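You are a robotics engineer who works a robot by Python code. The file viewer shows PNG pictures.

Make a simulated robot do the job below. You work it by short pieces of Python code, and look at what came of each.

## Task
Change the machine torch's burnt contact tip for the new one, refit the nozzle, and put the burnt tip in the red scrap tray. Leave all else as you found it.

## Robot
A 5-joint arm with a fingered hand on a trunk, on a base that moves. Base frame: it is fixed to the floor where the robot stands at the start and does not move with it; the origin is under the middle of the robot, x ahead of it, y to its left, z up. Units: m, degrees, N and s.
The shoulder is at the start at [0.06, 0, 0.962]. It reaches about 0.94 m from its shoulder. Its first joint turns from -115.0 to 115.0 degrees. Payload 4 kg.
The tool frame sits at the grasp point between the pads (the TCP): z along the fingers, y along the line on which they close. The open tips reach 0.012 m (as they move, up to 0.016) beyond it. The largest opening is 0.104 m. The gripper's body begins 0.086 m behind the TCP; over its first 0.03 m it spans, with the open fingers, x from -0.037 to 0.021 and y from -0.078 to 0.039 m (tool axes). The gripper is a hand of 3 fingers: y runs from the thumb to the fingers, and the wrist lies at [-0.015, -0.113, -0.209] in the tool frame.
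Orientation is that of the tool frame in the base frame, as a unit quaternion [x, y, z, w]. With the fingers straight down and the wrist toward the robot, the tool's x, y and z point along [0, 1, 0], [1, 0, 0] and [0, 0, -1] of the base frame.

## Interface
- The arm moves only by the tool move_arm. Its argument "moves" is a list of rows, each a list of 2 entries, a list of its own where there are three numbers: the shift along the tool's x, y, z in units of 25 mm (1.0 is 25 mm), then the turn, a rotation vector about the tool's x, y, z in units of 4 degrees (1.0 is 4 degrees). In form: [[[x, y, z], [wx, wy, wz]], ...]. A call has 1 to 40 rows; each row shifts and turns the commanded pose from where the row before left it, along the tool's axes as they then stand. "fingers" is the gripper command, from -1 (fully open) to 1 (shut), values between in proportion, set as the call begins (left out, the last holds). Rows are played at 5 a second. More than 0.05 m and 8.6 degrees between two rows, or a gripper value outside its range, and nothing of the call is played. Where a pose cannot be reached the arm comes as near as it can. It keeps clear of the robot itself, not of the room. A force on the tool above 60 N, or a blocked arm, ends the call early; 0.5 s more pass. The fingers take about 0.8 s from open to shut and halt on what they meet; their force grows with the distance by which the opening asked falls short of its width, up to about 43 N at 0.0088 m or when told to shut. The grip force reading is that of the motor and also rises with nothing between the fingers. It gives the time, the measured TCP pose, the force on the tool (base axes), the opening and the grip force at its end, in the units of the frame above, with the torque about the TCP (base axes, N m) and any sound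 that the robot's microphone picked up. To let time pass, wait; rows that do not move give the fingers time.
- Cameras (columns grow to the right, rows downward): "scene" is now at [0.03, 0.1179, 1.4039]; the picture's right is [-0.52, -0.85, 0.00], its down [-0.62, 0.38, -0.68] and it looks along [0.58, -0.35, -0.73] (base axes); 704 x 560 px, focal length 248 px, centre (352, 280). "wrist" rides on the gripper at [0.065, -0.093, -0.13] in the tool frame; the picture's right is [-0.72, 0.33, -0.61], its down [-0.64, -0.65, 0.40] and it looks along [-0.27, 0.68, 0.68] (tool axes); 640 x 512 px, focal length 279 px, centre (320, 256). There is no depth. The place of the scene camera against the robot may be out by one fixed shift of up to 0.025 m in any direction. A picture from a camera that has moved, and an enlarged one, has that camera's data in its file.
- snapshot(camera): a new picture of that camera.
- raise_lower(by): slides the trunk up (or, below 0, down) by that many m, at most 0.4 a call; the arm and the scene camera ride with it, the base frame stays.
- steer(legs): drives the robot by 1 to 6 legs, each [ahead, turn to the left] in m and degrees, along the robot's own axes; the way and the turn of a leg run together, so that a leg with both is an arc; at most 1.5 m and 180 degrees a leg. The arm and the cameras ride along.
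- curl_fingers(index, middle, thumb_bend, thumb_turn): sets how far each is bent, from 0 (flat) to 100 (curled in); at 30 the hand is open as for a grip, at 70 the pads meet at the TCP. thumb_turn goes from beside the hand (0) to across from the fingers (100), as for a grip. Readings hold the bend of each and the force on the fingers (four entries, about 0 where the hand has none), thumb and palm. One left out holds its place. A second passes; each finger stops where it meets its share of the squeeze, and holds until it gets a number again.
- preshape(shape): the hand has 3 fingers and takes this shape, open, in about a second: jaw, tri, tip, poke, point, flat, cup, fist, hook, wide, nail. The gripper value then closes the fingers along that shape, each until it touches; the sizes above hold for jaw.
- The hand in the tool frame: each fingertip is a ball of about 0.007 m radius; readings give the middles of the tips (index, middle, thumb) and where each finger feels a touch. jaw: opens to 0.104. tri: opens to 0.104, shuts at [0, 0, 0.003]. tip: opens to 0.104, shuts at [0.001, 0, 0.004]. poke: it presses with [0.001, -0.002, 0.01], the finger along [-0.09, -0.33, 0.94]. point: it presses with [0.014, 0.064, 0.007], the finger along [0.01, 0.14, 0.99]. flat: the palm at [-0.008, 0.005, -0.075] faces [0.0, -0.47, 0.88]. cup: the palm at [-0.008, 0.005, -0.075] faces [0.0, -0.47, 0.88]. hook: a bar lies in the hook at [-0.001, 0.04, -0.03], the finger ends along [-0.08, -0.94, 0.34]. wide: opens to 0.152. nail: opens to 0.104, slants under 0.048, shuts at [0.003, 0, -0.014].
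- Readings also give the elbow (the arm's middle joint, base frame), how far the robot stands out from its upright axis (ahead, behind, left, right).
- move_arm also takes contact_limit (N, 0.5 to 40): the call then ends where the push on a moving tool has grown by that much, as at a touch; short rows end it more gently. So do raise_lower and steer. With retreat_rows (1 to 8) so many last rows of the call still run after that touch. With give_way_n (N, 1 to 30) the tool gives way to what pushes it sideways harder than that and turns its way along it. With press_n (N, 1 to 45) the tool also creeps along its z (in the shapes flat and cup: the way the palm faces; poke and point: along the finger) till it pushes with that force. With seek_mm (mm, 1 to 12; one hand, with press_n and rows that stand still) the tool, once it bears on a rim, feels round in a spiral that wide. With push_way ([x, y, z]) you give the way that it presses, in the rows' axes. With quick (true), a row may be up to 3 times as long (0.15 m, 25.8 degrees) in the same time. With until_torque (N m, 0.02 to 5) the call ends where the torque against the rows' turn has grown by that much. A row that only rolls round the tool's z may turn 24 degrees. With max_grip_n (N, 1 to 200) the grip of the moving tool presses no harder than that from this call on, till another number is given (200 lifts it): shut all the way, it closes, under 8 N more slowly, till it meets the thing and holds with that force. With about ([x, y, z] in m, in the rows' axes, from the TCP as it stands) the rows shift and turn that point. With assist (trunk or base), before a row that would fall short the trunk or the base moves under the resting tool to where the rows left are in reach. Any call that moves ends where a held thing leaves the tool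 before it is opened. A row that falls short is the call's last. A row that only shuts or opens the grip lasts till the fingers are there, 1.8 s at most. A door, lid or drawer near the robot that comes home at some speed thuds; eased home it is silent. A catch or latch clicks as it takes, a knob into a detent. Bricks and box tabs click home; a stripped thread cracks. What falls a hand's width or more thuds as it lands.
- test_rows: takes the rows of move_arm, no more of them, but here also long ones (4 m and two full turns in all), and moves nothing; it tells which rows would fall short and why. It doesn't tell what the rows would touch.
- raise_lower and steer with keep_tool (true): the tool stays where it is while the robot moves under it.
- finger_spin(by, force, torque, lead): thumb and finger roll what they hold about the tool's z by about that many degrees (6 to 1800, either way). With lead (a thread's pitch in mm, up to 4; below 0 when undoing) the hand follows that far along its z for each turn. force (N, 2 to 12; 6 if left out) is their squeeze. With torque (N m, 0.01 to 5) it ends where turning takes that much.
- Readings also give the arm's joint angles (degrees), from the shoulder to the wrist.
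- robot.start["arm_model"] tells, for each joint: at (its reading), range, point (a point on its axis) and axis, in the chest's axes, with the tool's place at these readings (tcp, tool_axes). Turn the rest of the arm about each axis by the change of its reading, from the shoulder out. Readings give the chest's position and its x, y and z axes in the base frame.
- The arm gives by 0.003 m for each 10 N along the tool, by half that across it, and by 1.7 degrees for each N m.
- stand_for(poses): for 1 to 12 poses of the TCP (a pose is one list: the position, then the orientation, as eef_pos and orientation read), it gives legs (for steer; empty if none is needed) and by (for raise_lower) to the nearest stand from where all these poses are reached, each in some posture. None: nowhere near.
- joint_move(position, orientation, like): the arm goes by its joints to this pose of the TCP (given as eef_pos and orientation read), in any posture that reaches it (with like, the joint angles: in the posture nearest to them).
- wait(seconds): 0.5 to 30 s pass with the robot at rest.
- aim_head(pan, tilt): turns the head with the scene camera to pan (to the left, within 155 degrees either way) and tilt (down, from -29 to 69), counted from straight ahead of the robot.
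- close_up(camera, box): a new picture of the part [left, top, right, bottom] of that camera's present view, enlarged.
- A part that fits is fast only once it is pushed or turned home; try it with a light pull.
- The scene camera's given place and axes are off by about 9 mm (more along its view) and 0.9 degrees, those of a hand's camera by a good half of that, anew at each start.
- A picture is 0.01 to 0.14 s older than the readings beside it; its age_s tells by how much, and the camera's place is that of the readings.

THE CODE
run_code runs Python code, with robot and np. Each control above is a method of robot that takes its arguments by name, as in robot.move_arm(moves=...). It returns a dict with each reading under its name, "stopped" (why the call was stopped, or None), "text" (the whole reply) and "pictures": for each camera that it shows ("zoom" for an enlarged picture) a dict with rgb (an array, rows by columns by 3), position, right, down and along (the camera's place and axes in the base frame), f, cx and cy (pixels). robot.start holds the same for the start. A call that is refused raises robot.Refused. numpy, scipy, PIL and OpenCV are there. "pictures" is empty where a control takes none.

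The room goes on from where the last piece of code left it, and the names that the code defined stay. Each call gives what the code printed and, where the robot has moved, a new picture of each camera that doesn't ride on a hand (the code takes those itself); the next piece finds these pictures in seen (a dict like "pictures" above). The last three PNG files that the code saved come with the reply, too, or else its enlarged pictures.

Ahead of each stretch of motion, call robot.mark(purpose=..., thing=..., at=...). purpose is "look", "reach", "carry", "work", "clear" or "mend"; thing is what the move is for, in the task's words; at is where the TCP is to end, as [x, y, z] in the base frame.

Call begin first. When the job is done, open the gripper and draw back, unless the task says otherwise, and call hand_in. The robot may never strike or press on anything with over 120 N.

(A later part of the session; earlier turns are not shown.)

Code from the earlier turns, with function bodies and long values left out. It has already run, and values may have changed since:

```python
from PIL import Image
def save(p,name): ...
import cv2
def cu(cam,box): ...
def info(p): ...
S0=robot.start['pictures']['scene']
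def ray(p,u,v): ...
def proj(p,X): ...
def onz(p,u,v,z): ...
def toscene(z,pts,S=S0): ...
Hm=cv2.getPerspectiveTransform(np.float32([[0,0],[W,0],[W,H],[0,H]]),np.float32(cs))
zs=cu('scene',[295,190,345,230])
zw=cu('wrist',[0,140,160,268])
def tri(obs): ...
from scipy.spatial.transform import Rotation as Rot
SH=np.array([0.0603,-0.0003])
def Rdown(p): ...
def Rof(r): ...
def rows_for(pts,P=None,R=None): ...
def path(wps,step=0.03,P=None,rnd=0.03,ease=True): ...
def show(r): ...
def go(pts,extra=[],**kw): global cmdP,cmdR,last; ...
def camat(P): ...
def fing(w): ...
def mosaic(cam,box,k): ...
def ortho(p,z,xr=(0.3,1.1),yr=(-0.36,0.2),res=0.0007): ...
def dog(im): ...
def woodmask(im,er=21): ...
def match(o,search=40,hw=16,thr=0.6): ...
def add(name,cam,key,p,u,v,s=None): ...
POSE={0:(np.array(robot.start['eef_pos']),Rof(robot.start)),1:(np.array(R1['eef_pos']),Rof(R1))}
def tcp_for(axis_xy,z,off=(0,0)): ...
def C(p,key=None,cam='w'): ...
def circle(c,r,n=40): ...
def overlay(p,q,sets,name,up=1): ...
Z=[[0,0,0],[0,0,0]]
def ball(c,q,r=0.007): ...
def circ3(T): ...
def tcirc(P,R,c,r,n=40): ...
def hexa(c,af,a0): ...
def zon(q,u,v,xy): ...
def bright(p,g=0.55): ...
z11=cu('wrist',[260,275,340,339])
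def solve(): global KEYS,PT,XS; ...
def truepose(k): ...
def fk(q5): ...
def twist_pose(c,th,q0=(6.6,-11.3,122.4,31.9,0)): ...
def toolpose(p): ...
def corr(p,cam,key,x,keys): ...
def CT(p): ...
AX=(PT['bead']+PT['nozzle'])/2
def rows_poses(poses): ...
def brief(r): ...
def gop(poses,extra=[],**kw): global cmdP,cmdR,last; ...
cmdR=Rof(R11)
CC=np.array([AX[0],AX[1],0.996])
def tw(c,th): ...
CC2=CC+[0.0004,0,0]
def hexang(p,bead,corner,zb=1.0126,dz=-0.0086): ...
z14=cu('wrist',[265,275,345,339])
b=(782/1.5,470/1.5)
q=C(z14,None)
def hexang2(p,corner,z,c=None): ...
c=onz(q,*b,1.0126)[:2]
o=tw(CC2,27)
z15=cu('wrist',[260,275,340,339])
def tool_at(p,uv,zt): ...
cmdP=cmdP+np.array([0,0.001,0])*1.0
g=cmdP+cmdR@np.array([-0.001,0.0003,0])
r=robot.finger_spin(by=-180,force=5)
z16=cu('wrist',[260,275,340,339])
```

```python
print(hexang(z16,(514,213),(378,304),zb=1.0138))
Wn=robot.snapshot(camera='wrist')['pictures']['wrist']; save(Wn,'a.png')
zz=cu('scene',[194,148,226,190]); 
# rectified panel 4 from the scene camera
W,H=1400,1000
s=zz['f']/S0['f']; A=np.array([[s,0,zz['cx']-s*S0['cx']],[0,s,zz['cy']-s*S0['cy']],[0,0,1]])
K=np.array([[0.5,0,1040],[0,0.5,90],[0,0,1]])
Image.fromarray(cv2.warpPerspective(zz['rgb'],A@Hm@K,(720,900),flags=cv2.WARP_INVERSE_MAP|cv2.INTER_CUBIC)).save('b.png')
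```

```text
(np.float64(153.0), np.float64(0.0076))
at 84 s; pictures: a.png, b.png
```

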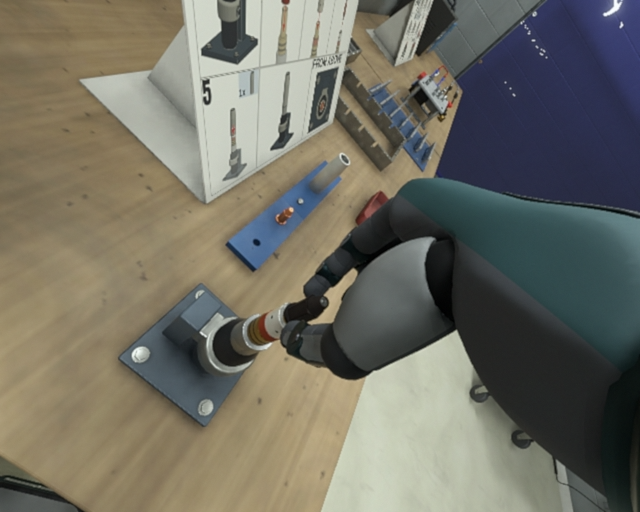

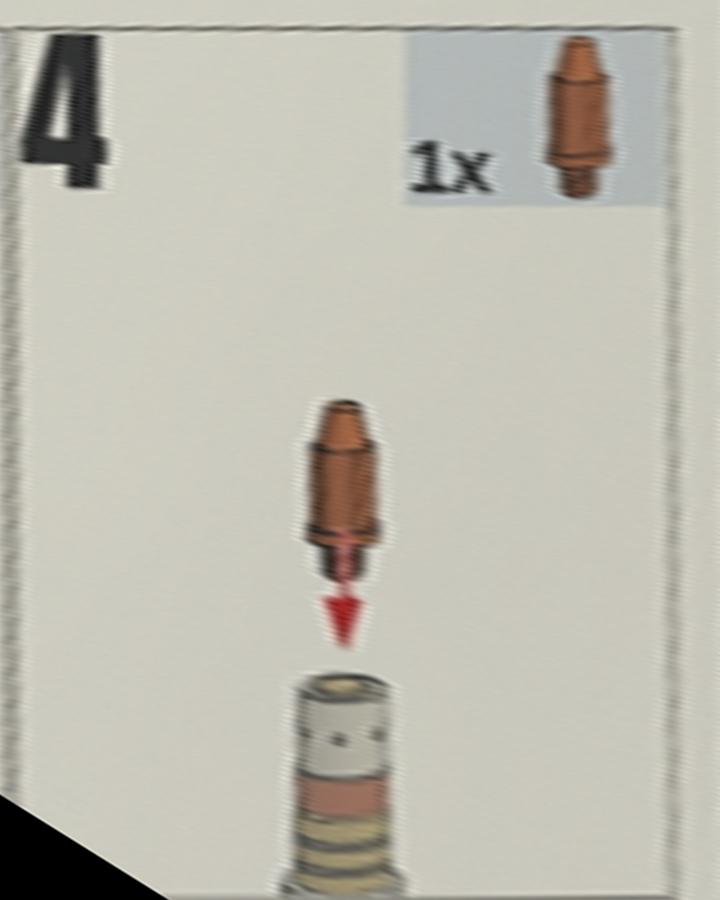

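```python
def up(dz,**kw): return gop([(cmdP+np.array([0,0,dz]),cmdR)],**kw)
r=up(0.002)
r=robot.finger_spin(by=-360,force=5); brief(r)
z17=cu('wrist',[260,275,340,339]); save(bright(z17,0.45),'a.png')
```

```text
clock: 84.1 | eef_pos: [0.4864, -0.0356, 1.0008] | wrist_force: [-0.3, 0.2, 0.7] | ft_torque: [0.02, 0.01, -0.01] | opening: 0.0182 | grip_force: 0.1 | bend: [62.0, 93.0, 63.0, 100.0] | finger forces: [0.1, 0.0, 0.1, 0.0, 0.0, 0.0] | fingertips: [[0.0001, 0.0162, 0.0035], [-0.0086, -0.0039, -0.0471], [-0.0001, -0.0169, 0.0029]] | joint angles: [6.8, -11.3, 0.0, 122.1, 0.0, 32.4, -0.3]
  pinch at [ 0.4874 -0.0354  0.997 ] yaw -6.6
clock: 110.4 | eef_pos: [0.4867, -0.0359, 1.0011] | wrist_force: [0.2, -0.4, 0.9] | mean force: [0.51, 0.02, 0.38] | ft_torque: [0.03, -0.03, 0.02] | opening: 0.0128 | grip_force: 0.1 | bend: [62.0, 94.0, 65.0, 100.0] | finger forces: [0.0, 0.1, 0.0, 0.1, 0.1, 0.1] | fingertips: [[0.0001, 0.0158, 0.0048], [-0.0089, -0.0026, -0.0491], [-0.0004, -0.0159, 0.0038]] | joint angles: [6.9, -11.2, 0.0, 122.0, 0.0, 32.5, -0.3] | fingers rolled: -361.0 | strokes: 12
at 110 s; pictures: scene, a.png
```

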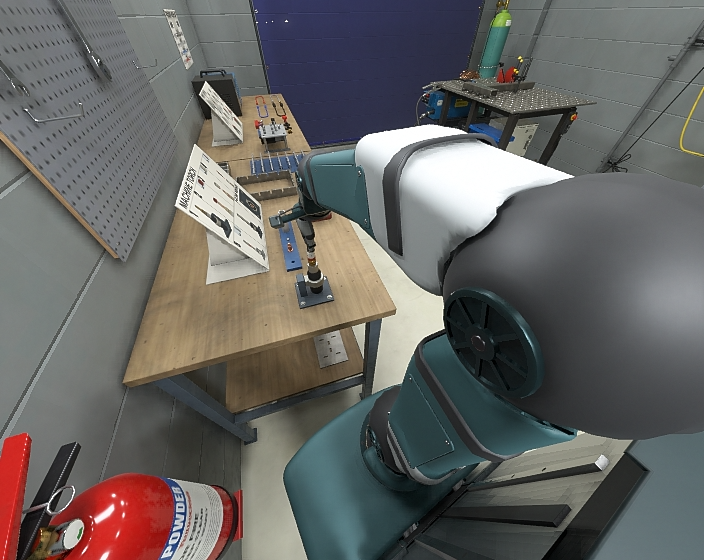

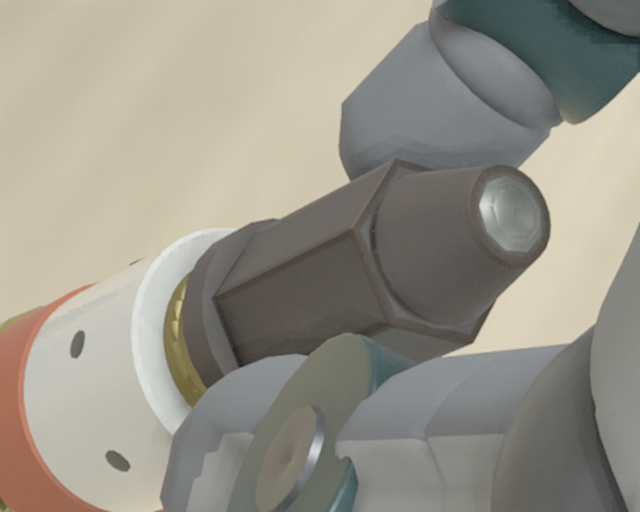

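```python
HOLE0=None
def rise(p,bead,h1):
    # diffuser hole fixes the hand's place; the bead's ray then gives its height on the axis
    global HOLE0
    q=C(p,None)
    if HOLE0 is None:
        B=onz(q,*bead,1.0126); HOLE0=onz(q,*h1,0.972)-B+[0,0,1.0126]
    c=onz(q,*h1,0.972)[:2]-HOLE0[:2]; X=zon(q,*bead,c)
    return round((X[2]-1.0126)*1000,2),((X[:2]-c)*1000).round(2)
print(rise(z11,(510,236),(103,356)),HOLE0)
print(rise(z15,(517,222),(106,341)),rise(z16,(514,213),(94,337)),rise(z17,(510,213),(77,344)))
print(hexang(z17,(510,213),(355,232),zb=1.0155),tool_at(z17,(510,213),1.001-1.0155))
```

```text
(np.float64(0.0), array([ 0., -0.])) [-0.0033  0.0094  0.972 ]
(np.float64(-0.01), array([-0.04, -0.05])) (np.float64(1.2), array([-0.02, -0.03])) (np.float64(3.38), array([-0.01, -0.01]))
(np.float64(112.0), np.float64(0.0072)) [ 0.0005  0.0009 -0.0145]
at 110 s; pictures: none, as the robot has not moved
```

```python
r=up(0.0022)
r=robot.finger_spin(by=-360,force=5); brief(r)
z18=cu('wrist',[260,275,340,339]); save(bright(z18,0.45),'a.png')
```

```text
clock: 111.0 | eef_pos: [0.4859, -0.0366, 1.0032] | wrist_force: [-0.6, 1.1, -0.2] | ft_torque: [0.0, 0.0, -0.02] | opening: 0.0136 | grip_force: 0.0 | bend: [62.0, 93.0, 64.0, 100.0] | finger forces: [0.1, 0.1, 0.1, 0.0, 0.0, 0.0] | fingertips: [[0.0001, 0.0158, 0.0048], [-0.0084, -0.0032, -0.0466], [-0.0003, -0.0166, 0.0032]] | joint angles: [6.9, -11.4, 0.0, 121.8, 0.0, 32.8, -0.3]
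  pinch at [ 0.4869 -0.0364  0.9994] yaw -6.6
clock: 137.4 | eef_pos: [0.4859, -0.0366, 1.0031] | wrist_force: [0.1, 0.1, -0.3] | mean force: [2.08, -0.27, 0.47] | ft_torque: [0.0, -0.02, 0.01] | opening: 0.0152 | grip_force: 0.0 | bend: [61.0, 95.0, 63.0, 100.0] | finger forces: [0.0, 0.0, 0.1, 0.0, 0.1, 0.0] | fingertips: [[-0.0005, 0.0157, 0.0061], [-0.0077, -0.0029, -0.0498], [-0.0003, -0.0166, 0.0032]] | joint angles: [6.9, -11.3, 0.0, 121.8, 0.0, 32.8, -0.3] | fingers rolled: -361.0 | strokes: 12
at 137 s; pictures: scene, a.png
```

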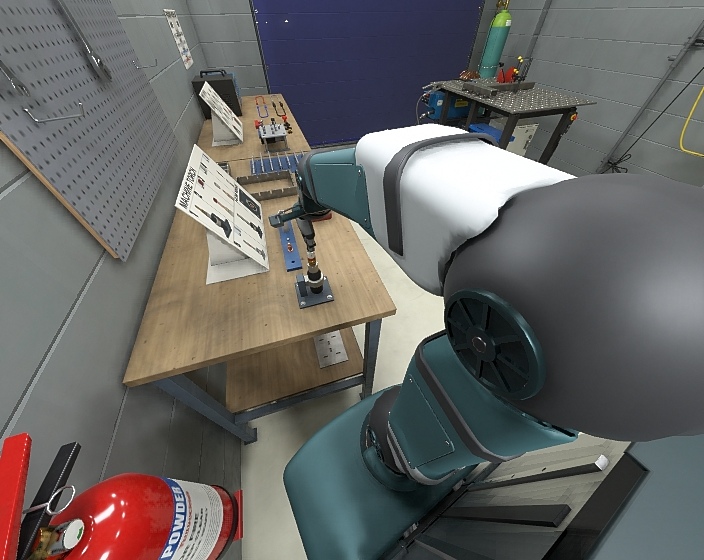

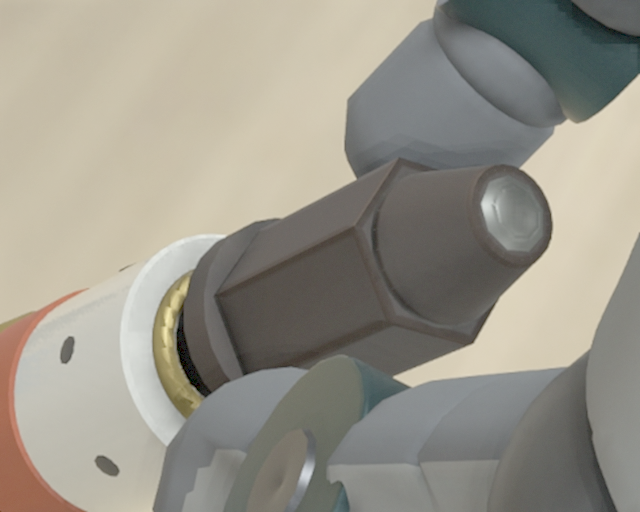

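```python
print(rise(z18,(512,212.5),(67.5,349.5)), hexang(z18,(512,212.5),(357,229),zb=1.0177))
```

```text
(np.float64(5.3), array([-0.03, -0.04])) (np.float64(110.5), np.float64(0.0072))
at 137 s; pictures: none, as the robot has not moved
```

```python
r=up(0.0015)
r=robot.finger_spin(by=-200,force=5); brief(r)
z19=cu('wrist',[260,275,340,339]); save(bright(z19,0.45),'a.png')
```

```text
clock: 138.0 | eef_pos: [0.4872, -0.0359, 1.0051] | wrist_force: [0.1, -0.8, -0.1] | ft_torque: [-0.02, 0.03, -0.01] | opening: 0.0185 | grip_force: 0.1 | bend: [62.0, 93.0, 63.0, 100.0] | finger forces: [0.0, 0.0, 0.0, 0.0, 0.1, 0.1] | fingertips: [[-0.0003, 0.0172, 0.0039], [-0.0081, -0.0031, -0.0472], [-0.0003, -0.0166, 0.0032]] | joint angles: [6.8, -11.4, 0.0, 121.6, 0.0, 33.0, -0.3]
  pinch at [ 0.4882 -0.0357  1.0013] yaw -6.6
clock: 152.7 | eef_pos: [0.4872, -0.036, 1.0052] | wrist_force: [0.9, 0.1, -0.3] | mean force: [0.99, 0.05, -0.16] | ft_torque: [0.01, -0.02, -0.01] | opening: 0.0196 | grip_force: 0.1 | bend: [62.0, 94.0, 62.0, 100.0] | finger forces: [0.0, 0.0, 0.0, 0.0, 0.0, 0.0] | fingertips: [[0.002, 0.0159, 0.0037], [-0.0077, -0.0024, -0.049], [-0.0013, -0.017, 0.0028]] | joint angles: [6.8, -11.4, 0.0, 121.6, 0.0, 33.1, -0.3] | fingers rolled: -198.0 | strokes: 6
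at 153 s; pictures: scene, a.png
```

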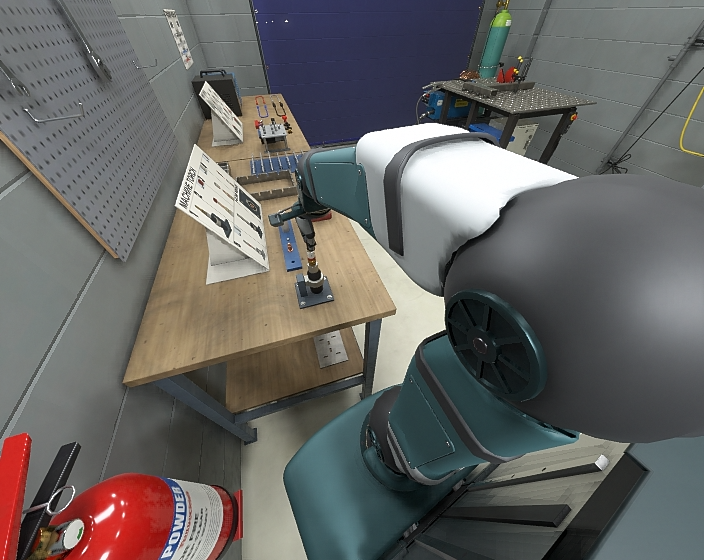

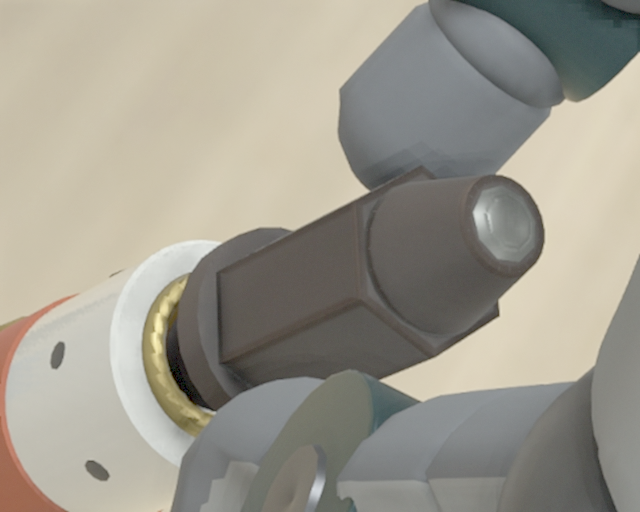

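```python
print(rise(z19,(504,223.5),(57.5,355)), hexang(z19,(504,223.5),(360,299),zb=1.0187))
r=gop([],extra=[Z]*2,fingers=1.0,max_grip_n=6)
z20=cu('wrist',[260,275,340,339]); save(bright(z20,0.45),'a.png')
P20=cmdP.copy(); R20=cmdR.copy()
r=gop([(P20+[0,0,0.001*i],R20) for i in (1,2,3)],contact_limit=3)
z21=cu('wrist',[260,275,340,339]); save(bright(z21,0.45),'b.png')
```

```text
(np.float64(5.64), array([-0.27, -0.32])) (np.float64(144.0), np.float64(0.0075))
clock: 154.2 | eef_pos: [0.4876, -0.0359, 1.0051] | wrist_force: [2.3, -0.8, 0.6] | mean force: [0.36, -0.42, 0.14] | ft_torque: [-0.02, -0.02, 0.0] | opening: 0.0102 | grip_force: 6.0 | bend: [66.0, 97.0, 65.0, 100.0] | finger forces: [5.7, 0.1, 0.0, 0.1, 4.5, 0.0] | fingertips: [[0.0015, 0.0114, 0.0041], [-0.0089, -0.0043, -0.0531], [-0.0008, -0.0119, 0.0016]] | touch: [[0.0018, 0.0063, 0.0038], -, [0.0004, -0.0059, 0.0018]] | joint angles: [6.8, -11.4, 0.0, 121.6, 0.0, 33.0, -0.3]
  pinch at [ 0.4886 -0.0357  1.0013] yaw -6.6
clock: 155.2 | eef_pos: [0.4869, -0.0355, 1.0089] | wrist_force: [-0.6, 0.1, -0.3] | ft_torque: [-0.02, -0.01, -0.01] | opening: 0.0102 | grip_force: 5.9 | bend: [66.0, 100.0, 65.0, 100.0] | finger forces: [5.1, 0.0, 0.0, 0.0, 5.0, 0.0] | fingertips: [[0.0015, 0.0114, 0.0041], [-0.0086, -0.0021, -0.059], [-0.0008, -0.0119, 0.0016]] | touch: [[0.0008, 0.0065, 0.0045], -, [-0.0001, -0.0065, 0.0038]] | joint angles: [6.8, -11.4, 0.0, 121.1, 0.0, 33.5, -0.3]
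  pinch at [ 0.4879 -0.0353  1.0051] yaw -6.6
at 155 s; pictures: scene, a.png, b.png
```

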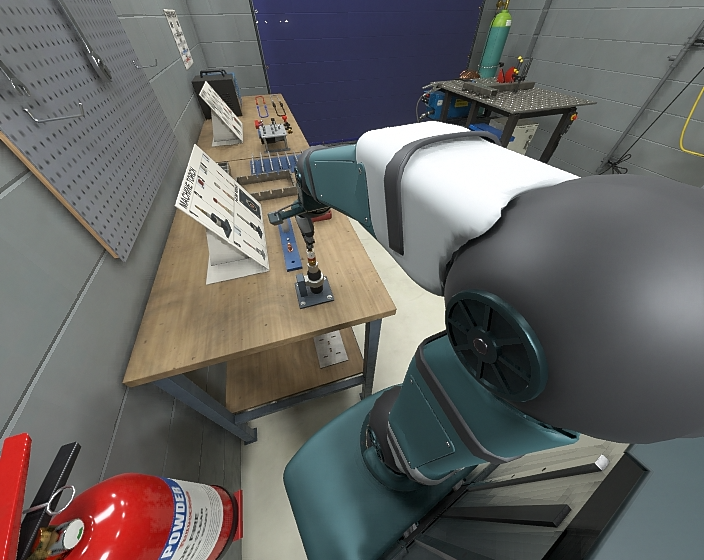

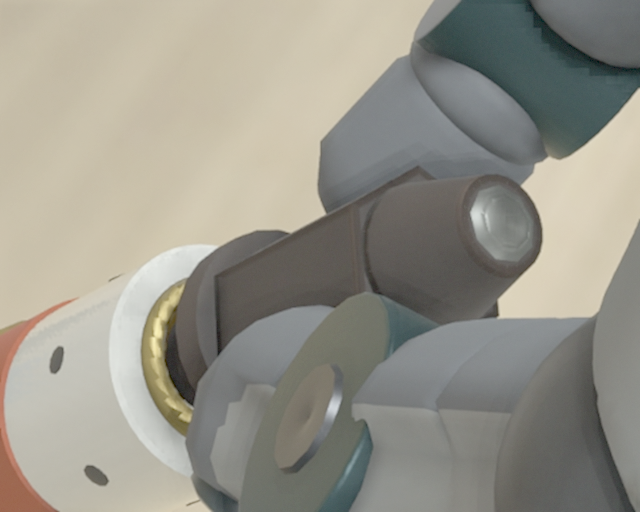

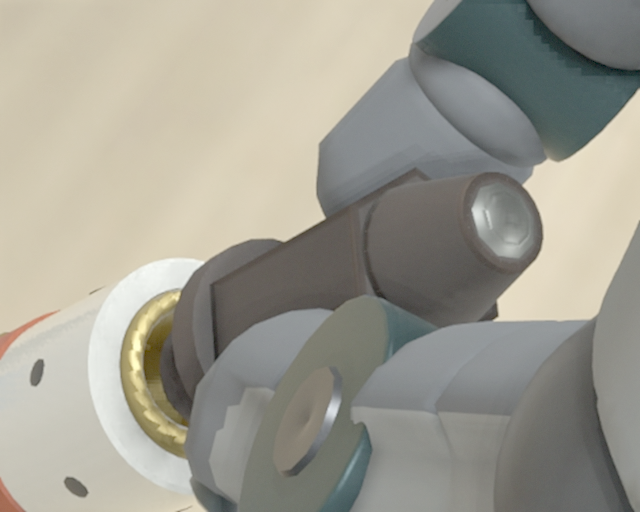

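```python
cs_=C(zs,0,'s'); cw_=C(zw,0)
TR=[tri([(cs_,*a),(cw_,*b)])[0] for a,b in [((207,364),(210,270)),((506,316),(474,368)),((422,123),(586,172)),((147,164),(368,74))]]
print(np.array(TR),np.mean(TR,0))
def Rlean(p,l): return Rdown(p)@Rot.from_rotvec([-np.radians(l),0,0]).as_matrix()
print(Rlean([0.8,-0.2,0.9],15)[:,2])
TC=np.mean(TR,0); gT=np.array([TC[0]-0.008,TC[1]+0.002,0.850])
pts=path([cmdP+[0,0,0.05],(0.70,-0.17,1.02),gT+[-0.008,0.002,0.07],gT],step=0.035,rnd=0.05)
def lean_for(p,l=16):
    r=np.hypot(p[0]-SH[0],p[1]-SH[1]); t=np.clip((r-0.5)/(0.79-0.5),0,1); return l*t*t*(3-2*t)
poses=[(p,Rlean(p,lean_for(p))) for p in pts]
print(len(poses),pts[:4],robot.test_rows(moves=rows_poses(poses)[0])['text'])
```

```text
[[ 0.8264 -0.1684  0.8503]
 [ 0.8048 -0.2501  0.8504]
 [ 0.9134 -0.2774  0.8503]
 [ 0.9326 -0.1965  0.8513]] [ 0.8693 -0.2231  0.8506]
[ 0.2485 -0.0723 -0.9659]
18 [array([ 0.4869, -0.0361,  1.0203]), array([ 0.4886, -0.0372,  1.0454]), array([ 0.5137, -0.0529,  1.0537]), array([ 0.542 , -0.0707,  1.0485])] every row is in reach
fingertips at the last pose, as now bent (base frame): [[0.873, -0.223, 0.849], [0.841, -0.224, 0.906], [0.851, -0.218, 0.844]]
at 155 s; pictures: scene
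```

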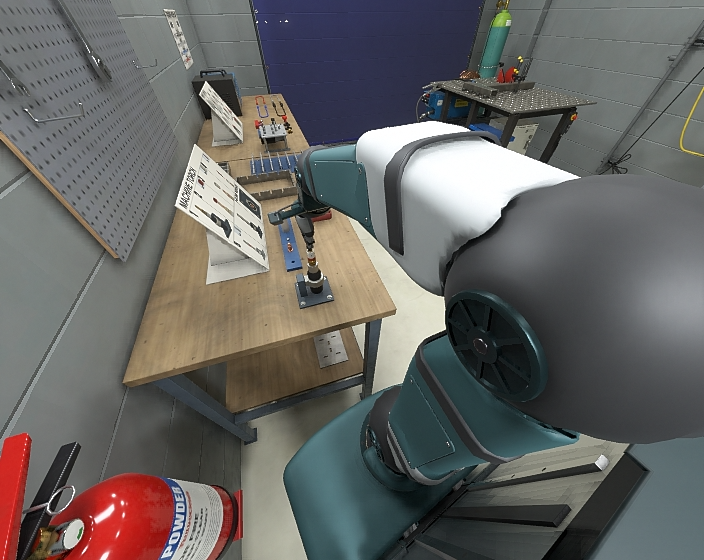

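```python
gT=np.array([TC[0]-0.004,TC[1]+0.001,0.856])
p0=cmdP+[0,0,0.005]
pts=[p0]+path([p0+[0,0,0.045],(0.70,-0.17,1.02),gT+[-0.008,0.002,0.07],gT],P=p0,step=0.033,rnd=0.05)
poses=[(p,Rlean(p,lean_for(p))) for p in pts]
t=robot.test_rows(moves=rows_poses(poses)[0])['text']; assert t.startswith('every'),t
robot.mark(purpose='carry',thing='burnt contact tip',at=list(map(float,gT)))
r=gop(poses); R22=r
z22=cu('wrist',[200,210,400,370]); save(z22,'a.png')
z22b=cu('wrist',[260,275,340,339]); save(bright(z22b),'c.png')
z22s=cu('scene',[290,180,350,228]); save(z22s,'b.png')
```

```text
clock: 159.5 | eef_pos: [0.8663, -0.2201, 0.8546] | wrist_force: [1.1, -0.8, -0.3] | ft_torque: [-0.03, -0.02, 0.01] | opening: 0.0102 | grip_force: 6.2 | bend: [67.0, 100.0, 65.0, 100.0] | finger forces: [5.0, 0.0, 0.1, 0.0, 4.9, 0.1] | fingertips: [[0.0015, 0.0114, 0.0041], [-0.0086, -0.0021, -0.059], [-0.0008, -0.0119, 0.0016]] | touch: [[0.0008, 0.0055, 0.0047], -, [0.0004, -0.0066, 0.003]] | joint angles: [16.4, 62.4, 0.0, 43.3, 0.0, 21.5, -0.2]
  pinch at [ 0.8683 -0.2204  0.8512] yaw -16.2
at 160 s; pictures: scene, a.png, c.png, b.png
```

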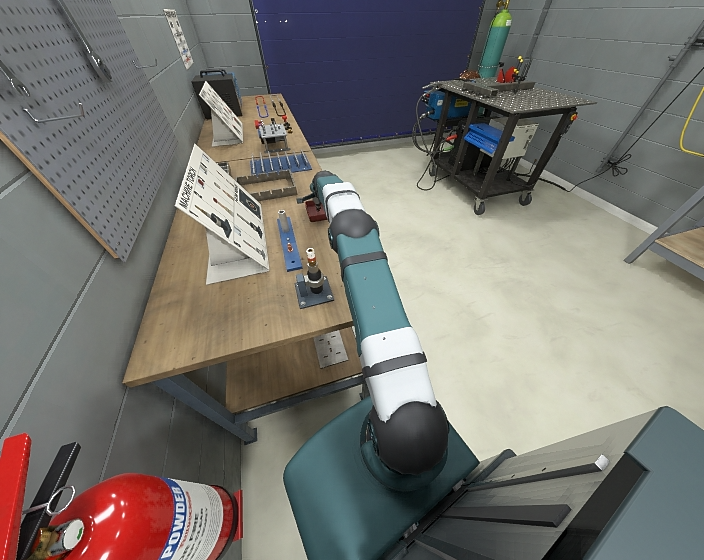

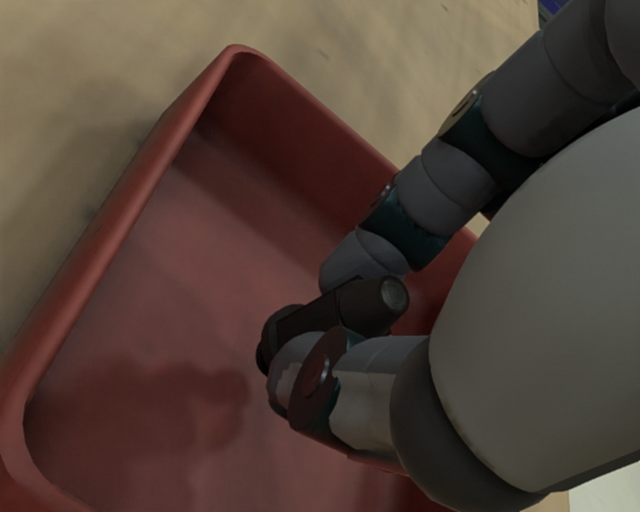

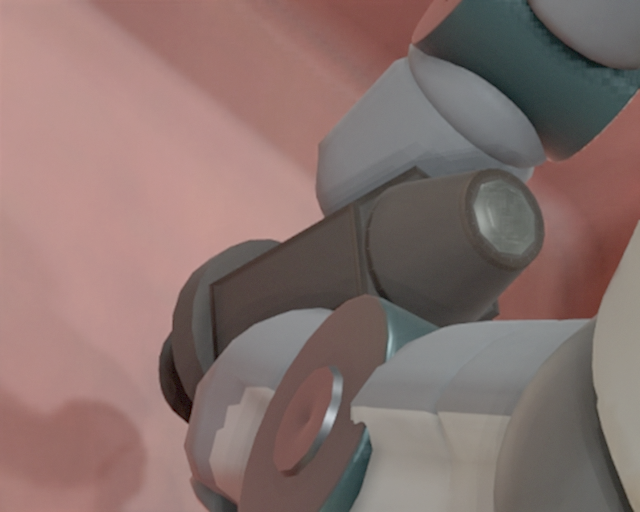

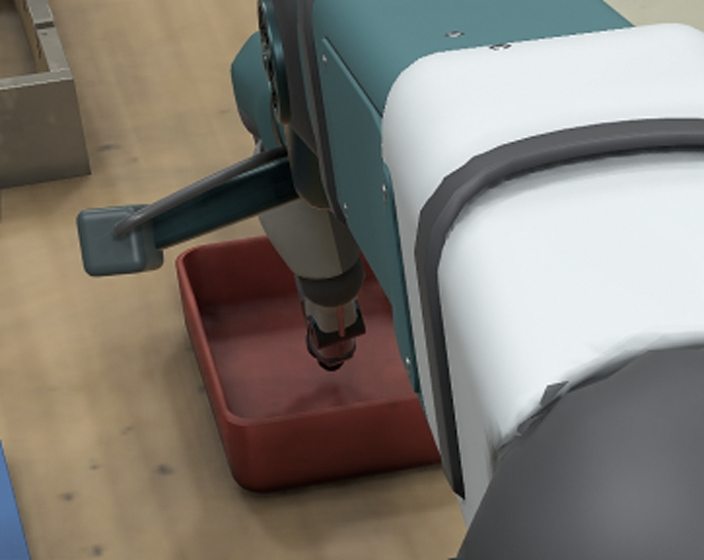

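```python
save(cu('scene',[290,240,335,276]),'c.png')
Pt,Rt=cmdP.copy(),cmdR.copy()
r=gop([(Pt-[0,0,0.002*i],Rt) for i in (1,2,3)],contact_limit=2.5)
cmdP=np.array([Pt[0],Pt[1],cmdP[2]]); cmdR=Rt
robot.mark(purpose='clear',thing='burnt contact tip',at=[float(Pt[0]),float(Pt[1]),0.92])
r=gop([(cmdP.copy(),Rt)]*3+[(cmdP+[0,0,0.004],Rt),(cmdP+[0,0,0.016],Rt)],fingers=fing(0.036))
NT=PT['newtip'].copy(); gN=tcp_for(NT,0.885,(0.0003,0.0005))
robot.mark(purpose='reach',thing='new contact tip',at=[float(gN[0]),float(gN[1]),0.85])
pts=path([cmdP+[-0.01,0.003,0.075],(0.71,-0.10,0.95),gN+[0,0,0.05],gN],step=0.03,rnd=0.04)
def lean2(p):
    r=np.hypot(p[0]-SH[0],p[1]-SH[1]); t=np.clip((r-0.65)/(0.81-0.65),0,1); return 16*t
poses=[(p,Rlean(p,lean2(p))) for p in pts]
t=robot.test_rows(moves=rows_poses(poses)[0])['text']; assert t.startswith('every'),t
r=gop(poses); R23=r
z23=cu('wrist',[245,285,325,349]); save(z23,'a.png'); M23=mosaic('wrist',[0,128,480,512],4)
z23s=cu('scene',[260,185,350,257]); save(z23s,'b.png')
```

```text
clock: 160.4 | eef_pos: [0.8664, -0.221, 0.8503] | wrist_force: [-0.1, 0.2, 1.1] | ft_torque: [0.01, 0.01, -0.02] | opening: 0.0102 | grip_force: 5.6 | bend: [67.0, 100.0, 65.0, 100.0] | finger forces: [5.3, 0.0, 0.1, 0.0, 5.4, 0.0] | fingertips: [[0.0015, 0.0114, 0.0041], [-0.0086, -0.0021, -0.059], [-0.0008, -0.0119, 0.0016]] | touch: [[0.0011, 0.0063, 0.0044], -, [0.0013, -0.0067, 0.0025]] | joint angles: [16.4, 62.6, 0.0, 43.7, 0.0, 20.8, -0.2]
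  pinch at [ 0.8684 -0.2213  0.8469] yaw -16.2
clock: 162.7 | eef_pos: [0.8654, -0.2223, 0.866] | wrist_force: [-0.2, 0.0, -0.1] | ft_torque: [0.03, 0.01, 0.02] | opening: 0.0371 | grip_force: 0.1 | bend: [55.0, 93.0, 55.0, 100.0] | finger forces: [0.0, 0.0, 0.0, 0.0, 0.0, 0.1] | fingertips: [[-0.0006, 0.0243, 0.0049], [-0.0084, -0.0039, -0.0478], [0.0009, -0.0267, 0.003]] | joint angles: [16.4, 61.8, 0.0, 42.7, 0.0, 22.6, -0.3]
  pinch at [ 0.8674 -0.2226  0.8626] yaw -16.2
clock: 166.1 | eef_pos: [0.6935, -0.0342, 0.8833] | wrist_force: [0.0, 0.8, -0.6] | ft_torque: [-0.01, -0.01, 0.03] | opening: 0.0371 | grip_force: 0.1 | bend: [55.0, 93.0, 55.0, 100.0] | finger forces: [0.1, 0.0, 0.0, 0.0, 0.1, 0.1] | fingertips: [[-0.0006, 0.0243, 0.0049], [-0.0084, -0.0039, -0.0478], [0.0009, -0.0267, 0.003]] | joint angles: [4.5, 28.7, 0.0, 91.9, 0.0, 22.3, -0.1]
  pinch at [ 0.6945 -0.034   0.8795] yaw -4.4
at 166 s; pictures: scene, c.png, a.png, b.png
```

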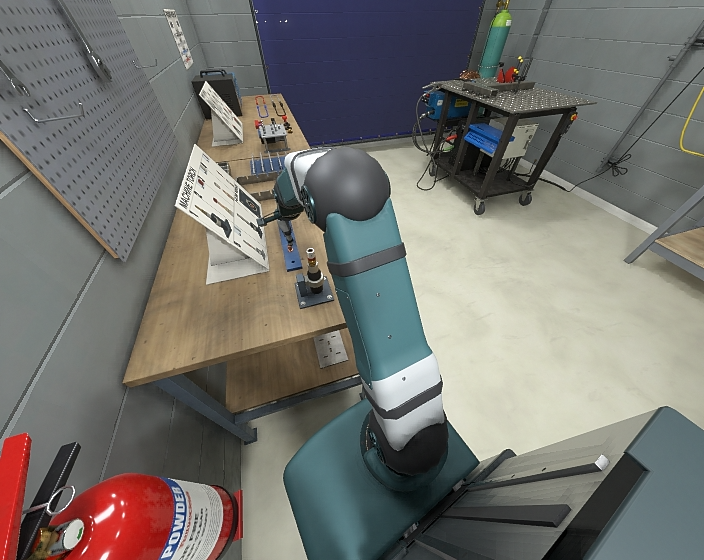

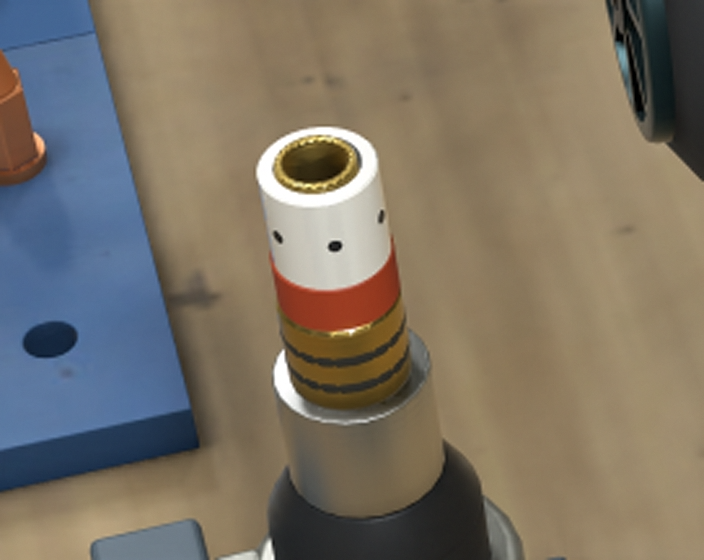

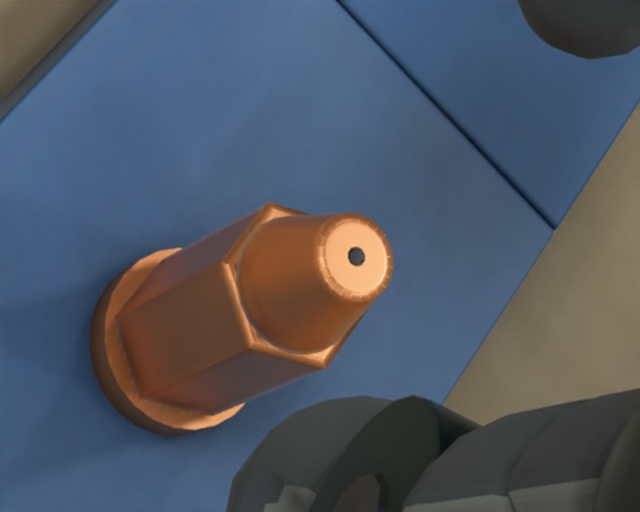

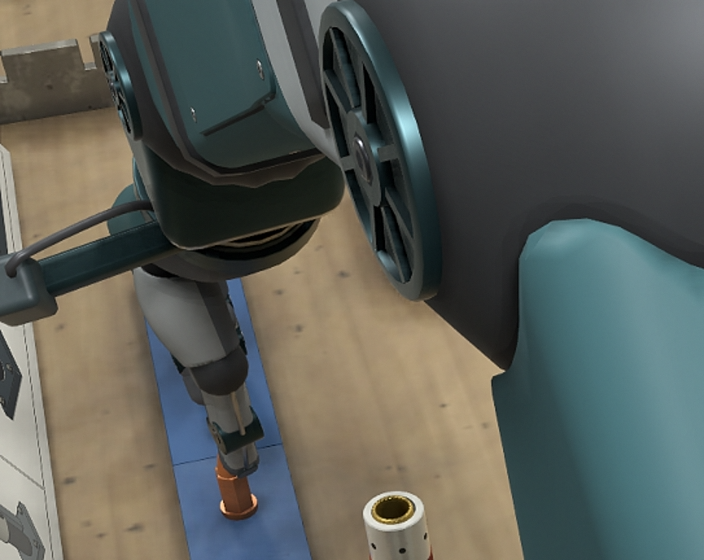

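```python
def setpose(k,r,p):
    P,R=toolpose(p); POSE[k]=((P+np.array(r['eef_pos']))/2,Rot.from_matrix(np.array([R,Rof(r)])).mean().as_matrix())
setpose(23,R23,z23)
m23=match(ortho(M23,0.826)); print(len(m23))
for k,uv in m23.items(): add('b%d'%k,'w',23,M23,*uv)
add('newtip','w',23,z23,356.5,256.5); add('rackf','w',23,z23,555,229)
solve(); NT=PT['newtip'].copy()
P=truepose(23); R=POSE[23][1]; print(P,cmdP,R.T@(NT-P))
for uv in [(224,264),(252,347),(325,366),(270,204)]: print(hexang(z23,(356.5,256.5),uv,zb=NT[2],dz=-0.0085))
for uv in [(116,318),(140,397)]: print(hexang(z23,(356.5,256.5),uv,zb=NT[2],dz=-0.0275))
Image.fromarray(M23['rgb'][::2,::2]).save('a.png')
```

```text
7
rms 3.150085144883084 scene [-0.0093 -0.0017 -0.0158] [ 0.5064 -0.108   0.5639] wrist [-0.0057  0.0053  0.0007] [0.0006 0.0005 0.0007] [ 0.2992  0.2942 -0.015 ] bench 0.8203092497091352 0.0008772092189011185
tipres [-0.0549  0.1365 -0.9101  0.98    0.2462 -0.4448 -0.1321 -0.4228  0.1121
 -0.4394]
bead [ 0.488  -0.0359  1.0126] [0.0004 0.0006 0.0007]
bolt [ 0.4445 -0.0543  0.8307] [0.0006 0.0006 0.0011]
hole [ 0.6359 -0.0199  0.8316] [0.0008 0.0006 0.0012]
newtip [ 0.6938 -0.0338  0.8632] [0.0008 0.0007 0.001 ]
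nozzle [ 0.4875 -0.0356  1.016 ] [0.0005 0.0006 0.0008]
peg1 [ 0.7523 -0.0476  0.8371] [0.0007 0.0007 0.001 ]
peg2 [ 0.8097 -0.0614  0.838 ] [0.0017 0.0008 0.0016]
peg3 [ 0.8689 -0.0754  0.8371] [0.0023 0.0009 0.0019]
plate [ 0.5268 -0.086   0.8268] [0.0007 0.0007 0.0014]
rackc [ 0.8935 -0.1067  0.8308] [0.0012 0.0009 0.0011]
rackd [ 0.9026 -0.0583  0.8329] [0.0017 0.001  0.0016]
racke [ 0.7384 -0.0195  0.8323] [0.0007 0.0007 0.001 ]
rackf [ 0.7273 -0.0672  0.8318] [0.0007 0.0007 0.0009]
[ 0.6932 -0.035   0.8831] [ 0.6933 -0.0342  0.885 ] [0.0013 0.0005 0.0199]
(np.float64(109.1), np.float64(0.0073))
(np.float64(166.2), np.float64(0.0073))
(np.float64(-136.6), np.float64(0.007))
(np.float64(50.4), np.float64(0.0069))
(np.float64(108.3), np.float64(0.0072))
(np.float64(165.8), np.float64(0.0074))
at 166 s; pictures: a.png
```

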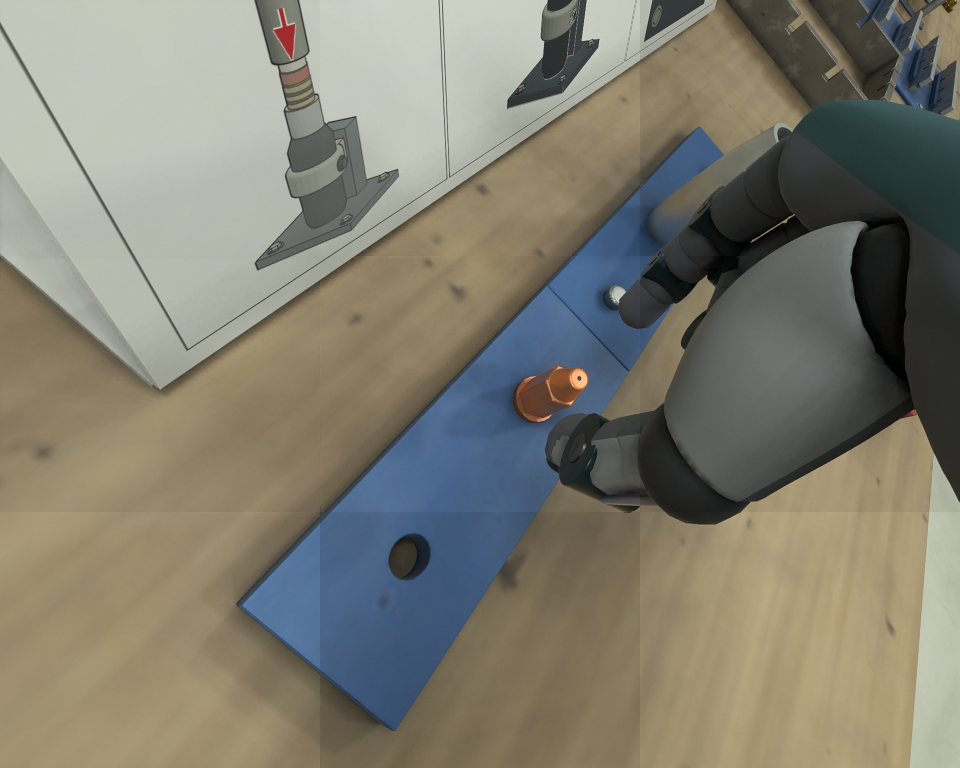

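```python
cmdP=P.copy()
g=tcp_for(NT,NT[2]-0.0128,(0.0005,0.0002))
robot.mark(purpose='reach',thing='new contact tip',at=list(map(float,g)))
r=gop([(p,Rdown(p)) for p in path([g],step=0.011)],fingers=fing(0.024))
z24=cu('wrist',[260,275,340,339]); save(z24,'a.png')
print('tip top in tool',tool_at(z24,(0,0),0)*0, toolpose(z24)[0],g)
```

```text
clock: 167.6 | eef_pos: [0.6929, -0.0335, 0.8533] | wrist_force: [0.4, 1.4, -0.3] | ft_torque: [-0.03, -0.01, -0.02] | opening: 0.0245 | grip_force: 0.0 | bend: [60.0, 93.0, 61.0, 100.0] | finger forces: [0.1, 0.0, 0.0, 0.1, 0.0, 0.0] | fingertips: [[0.0001, 0.0191, 0.0039], [-0.0082, -0.0031, -0.0473], [0.0002, -0.02, 0.0029]] | joint angles: [4.3, 31.3, 0.0, 93.5, 0.0, 18.2, 0.0]
  pinch at [ 0.6939 -0.0333  0.8495] yaw -4.3
tip top in tool [ 0. -0.  0.] [ 0.6944 -0.0334  0.8504] [ 0.6936 -0.0343  0.8504]
at 168 s; pictures: scene, a.png
```

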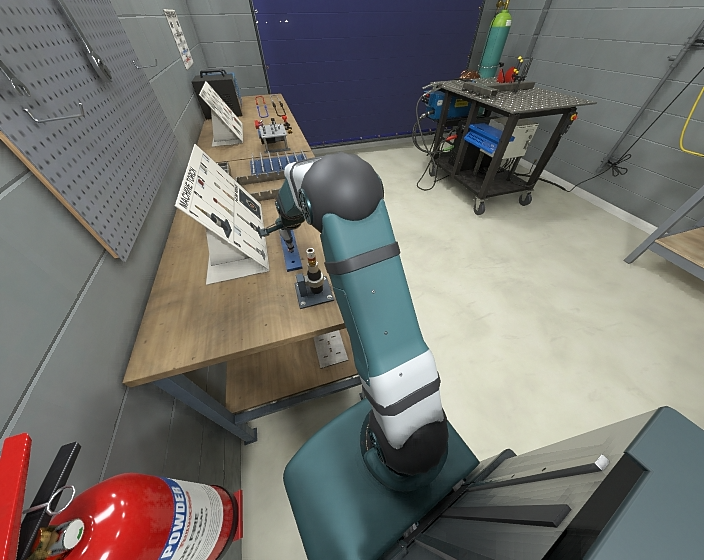

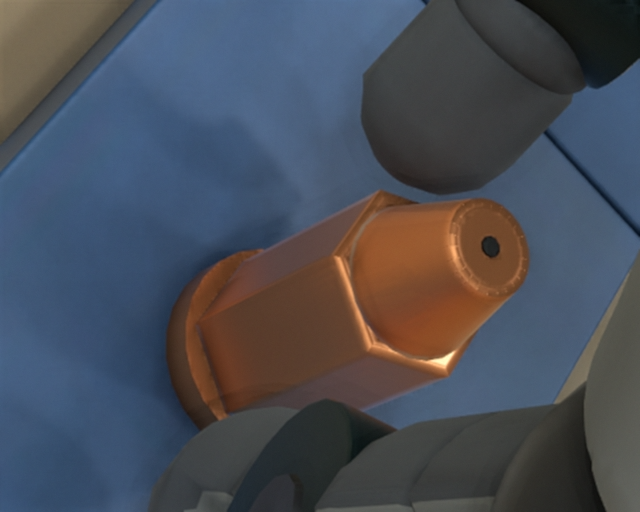

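```python
for zt in (-0.0128,-0.0115,-0.010): print(tool_at(z24,(490,247),zt))
print(tool_at(z20,(502,222),-0.0132))
g=cmdP+cmdR@np.array([-0.0009,-0.0004,0.0008])
r=gop([(g,Rdown(g))],extra=[Z]*3,fingers=1.0,max_grip_n=6)
z25=cu('wrist',[260,275,340,339]); save(z25,'a.png')
```

```text
[ 0.     -0.0012 -0.0128]
[-0.0007 -0.0002 -0.0115]
[-0.0014  0.0009 -0.01  ]
[ 0.0001  0.0008 -0.0132]
clock: 168.8 | eef_pos: [0.6935, -0.0338, 0.8512] | wrist_force: [-1.1, 0.1, 0.6] | mean force: [-0.01, 0.14, 0.23] | ft_torque: [0.01, 0.01, 0.01] | opening: 0.0108 | grip_force: 5.5 | bend: [66.0, 95.0, 66.0, 100.0] | finger forces: [5.3, 0.1, 0.0, 0.1, 5.3, 0.0] | fingertips: [[0.0006, 0.0115, 0.0041], [-0.0089, -0.0029, -0.0505], [0.0008, -0.0118, 0.0035]] | touch: [[0.0001, 0.0065, 0.0041], -, [0.002, -0.0063, 0.003]] | joint angles: [4.4, 31.3, 0.0, 93.6, 0.0, 18.0, -0.1]
  pinch at [ 0.6945 -0.0336  0.8474] yaw -4.5
at 169 s; pictures: scene, a.png
```

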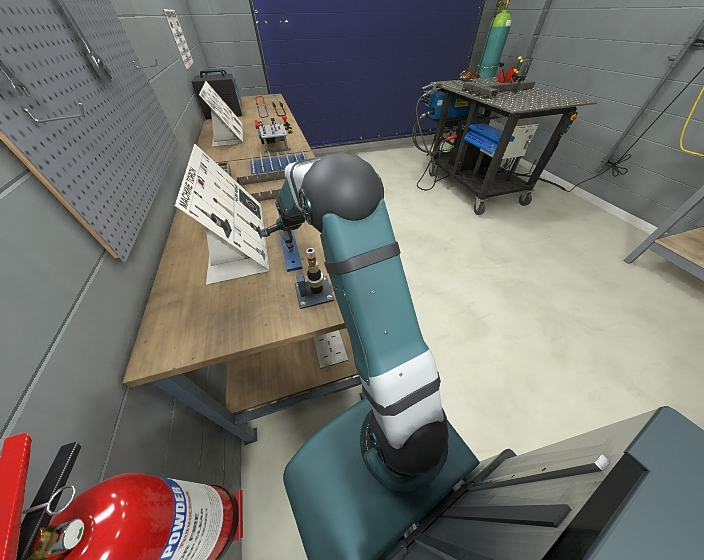

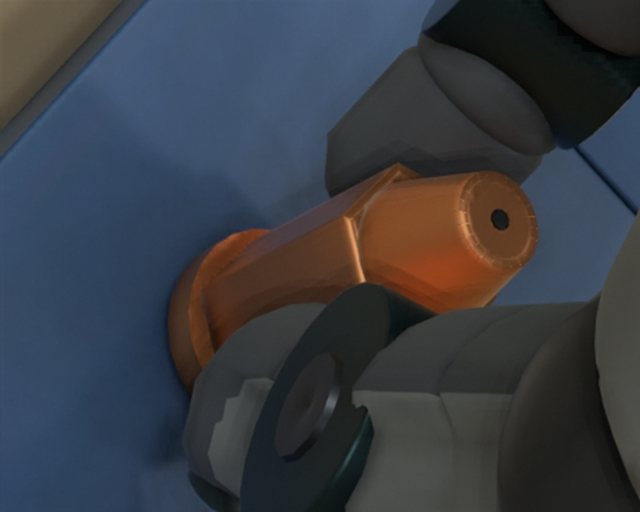

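```python
AX=(PT['bead']+PT['nozzle'])/2; print(AX,P20)
g=tcp_for(AX,1.0155,(0.0004,0.0005))
robot.mark(purpose='carry',thing='new contact tip',at=[float(g[0]),float(g[1]),1.005])
p0=cmdP+[0,0,0.012]
pts=[cmdP+[0,0,0.002],cmdP+[0,0,0.006],p0]+path([p0+[0,0,0.09],(0.59,-0.035,1.04),g+[0,0,0.035],g],P=p0,step=0.03,rnd=0.04)
poses=[(p,Rdown(p)) for p in pts]; print(np.array(pts)[-6:])
t=robot.test_rows(moves=rows_poses(poses)[0])['text']; assert t.startswith('every'),t
r=gop(poses); R26=r
z26=cu('wrist',[250,285,330,349]); save(z26,'a.png')
z26s=cu('scene',[290,228,335,264]); save(z26s,'b.png')
z26t=cu('wrist',[260,275,340,339]); save(z26t,'c.png')
```

```text
[ 0.4878 -0.0358  1.0143] [ 0.4869 -0.0361  1.0055]
[[ 0.5761 -0.0352  1.0387]
 [ 0.5481 -0.0355  1.0443]
 [ 0.5196 -0.0358  1.0472]
 [ 0.4918 -0.0361  1.0458]
 [ 0.4872 -0.0361  1.0255]
 [ 0.4872 -0.0361  1.0155]]
clock: 172.7 | eef_pos: [0.4852, -0.0353, 1.0161] | wrist_force: [-0.3, -0.5, 0.1] | ft_torque: [0.01, 0.0, -0.01] | opening: 0.0082 | grip_force: 5.9 | bend: [65.0, 100.0, 67.0, 100.0] | finger forces: [5.4, 0.0, 0.0, 0.0, 5.4, 0.0] | fingertips: [[0.0006, 0.0115, 0.0041], [-0.0083, -0.0036, -0.0576], [0.0008, -0.011, 0.0029]] | touch: [[0.0001, 0.0064, 0.004], -, [0.0014, -0.0059, 0.0034]] | joint angles: [6.6, -11.9, 0.0, 120.1, 0.0, 35.1, 0.0]
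  pinch at [ 0.4862 -0.0351  1.0123] yaw -6.8
at 173 s; pictures: scene, a.png, b.png, c.png
```

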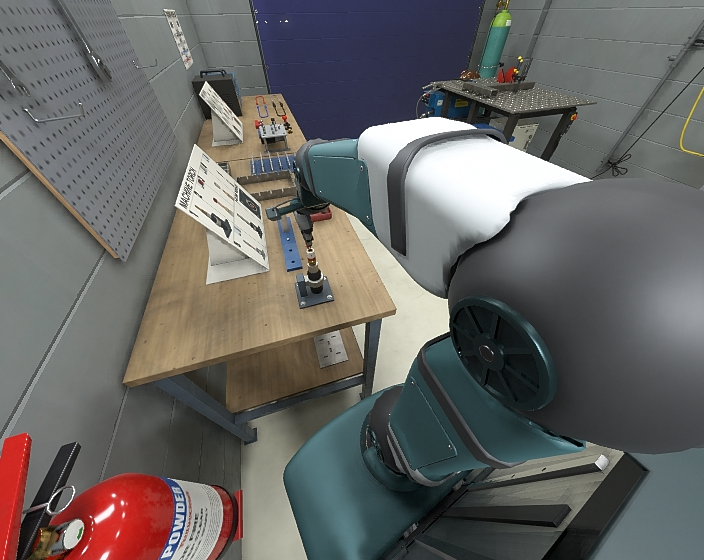

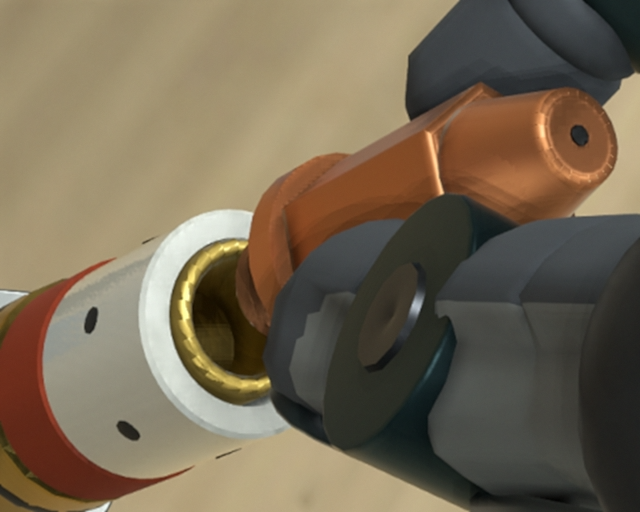

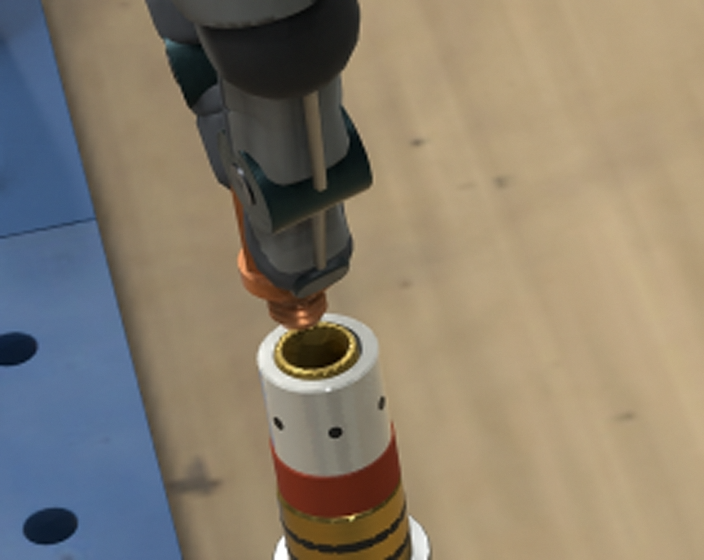

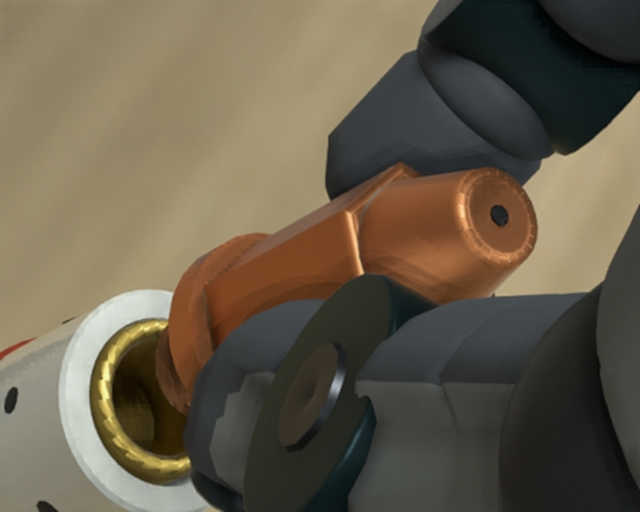

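```python
Image.fromarray(cv2.resize(z26['rgb'][120:460,120:400],None,fx=3,fy=3,interpolation=cv2.INTER_CUBIC)).save('a.png')
Image.fromarray(cv2.resize(z26s['rgb'][230:410,220:400],None,fx=5,fy=5,interpolation=cv2.INTER_CUBIC)).save('b.png')
print(toolpose(z26)[0],toolpose(z26t)[0],fk([6.6,-11.9,120.1,35.1,0])[0],fk([6.8,-11.4,121.6,33.0,-0.3])[0])
```

```text
[ 0.4868 -0.034   1.0174] [ 0.4868 -0.034   1.0174] [ 0.4863 -0.0338  1.0168] [ 0.4866 -0.0355  1.0051]
at 173 s; pictures: a.png, b.png
```

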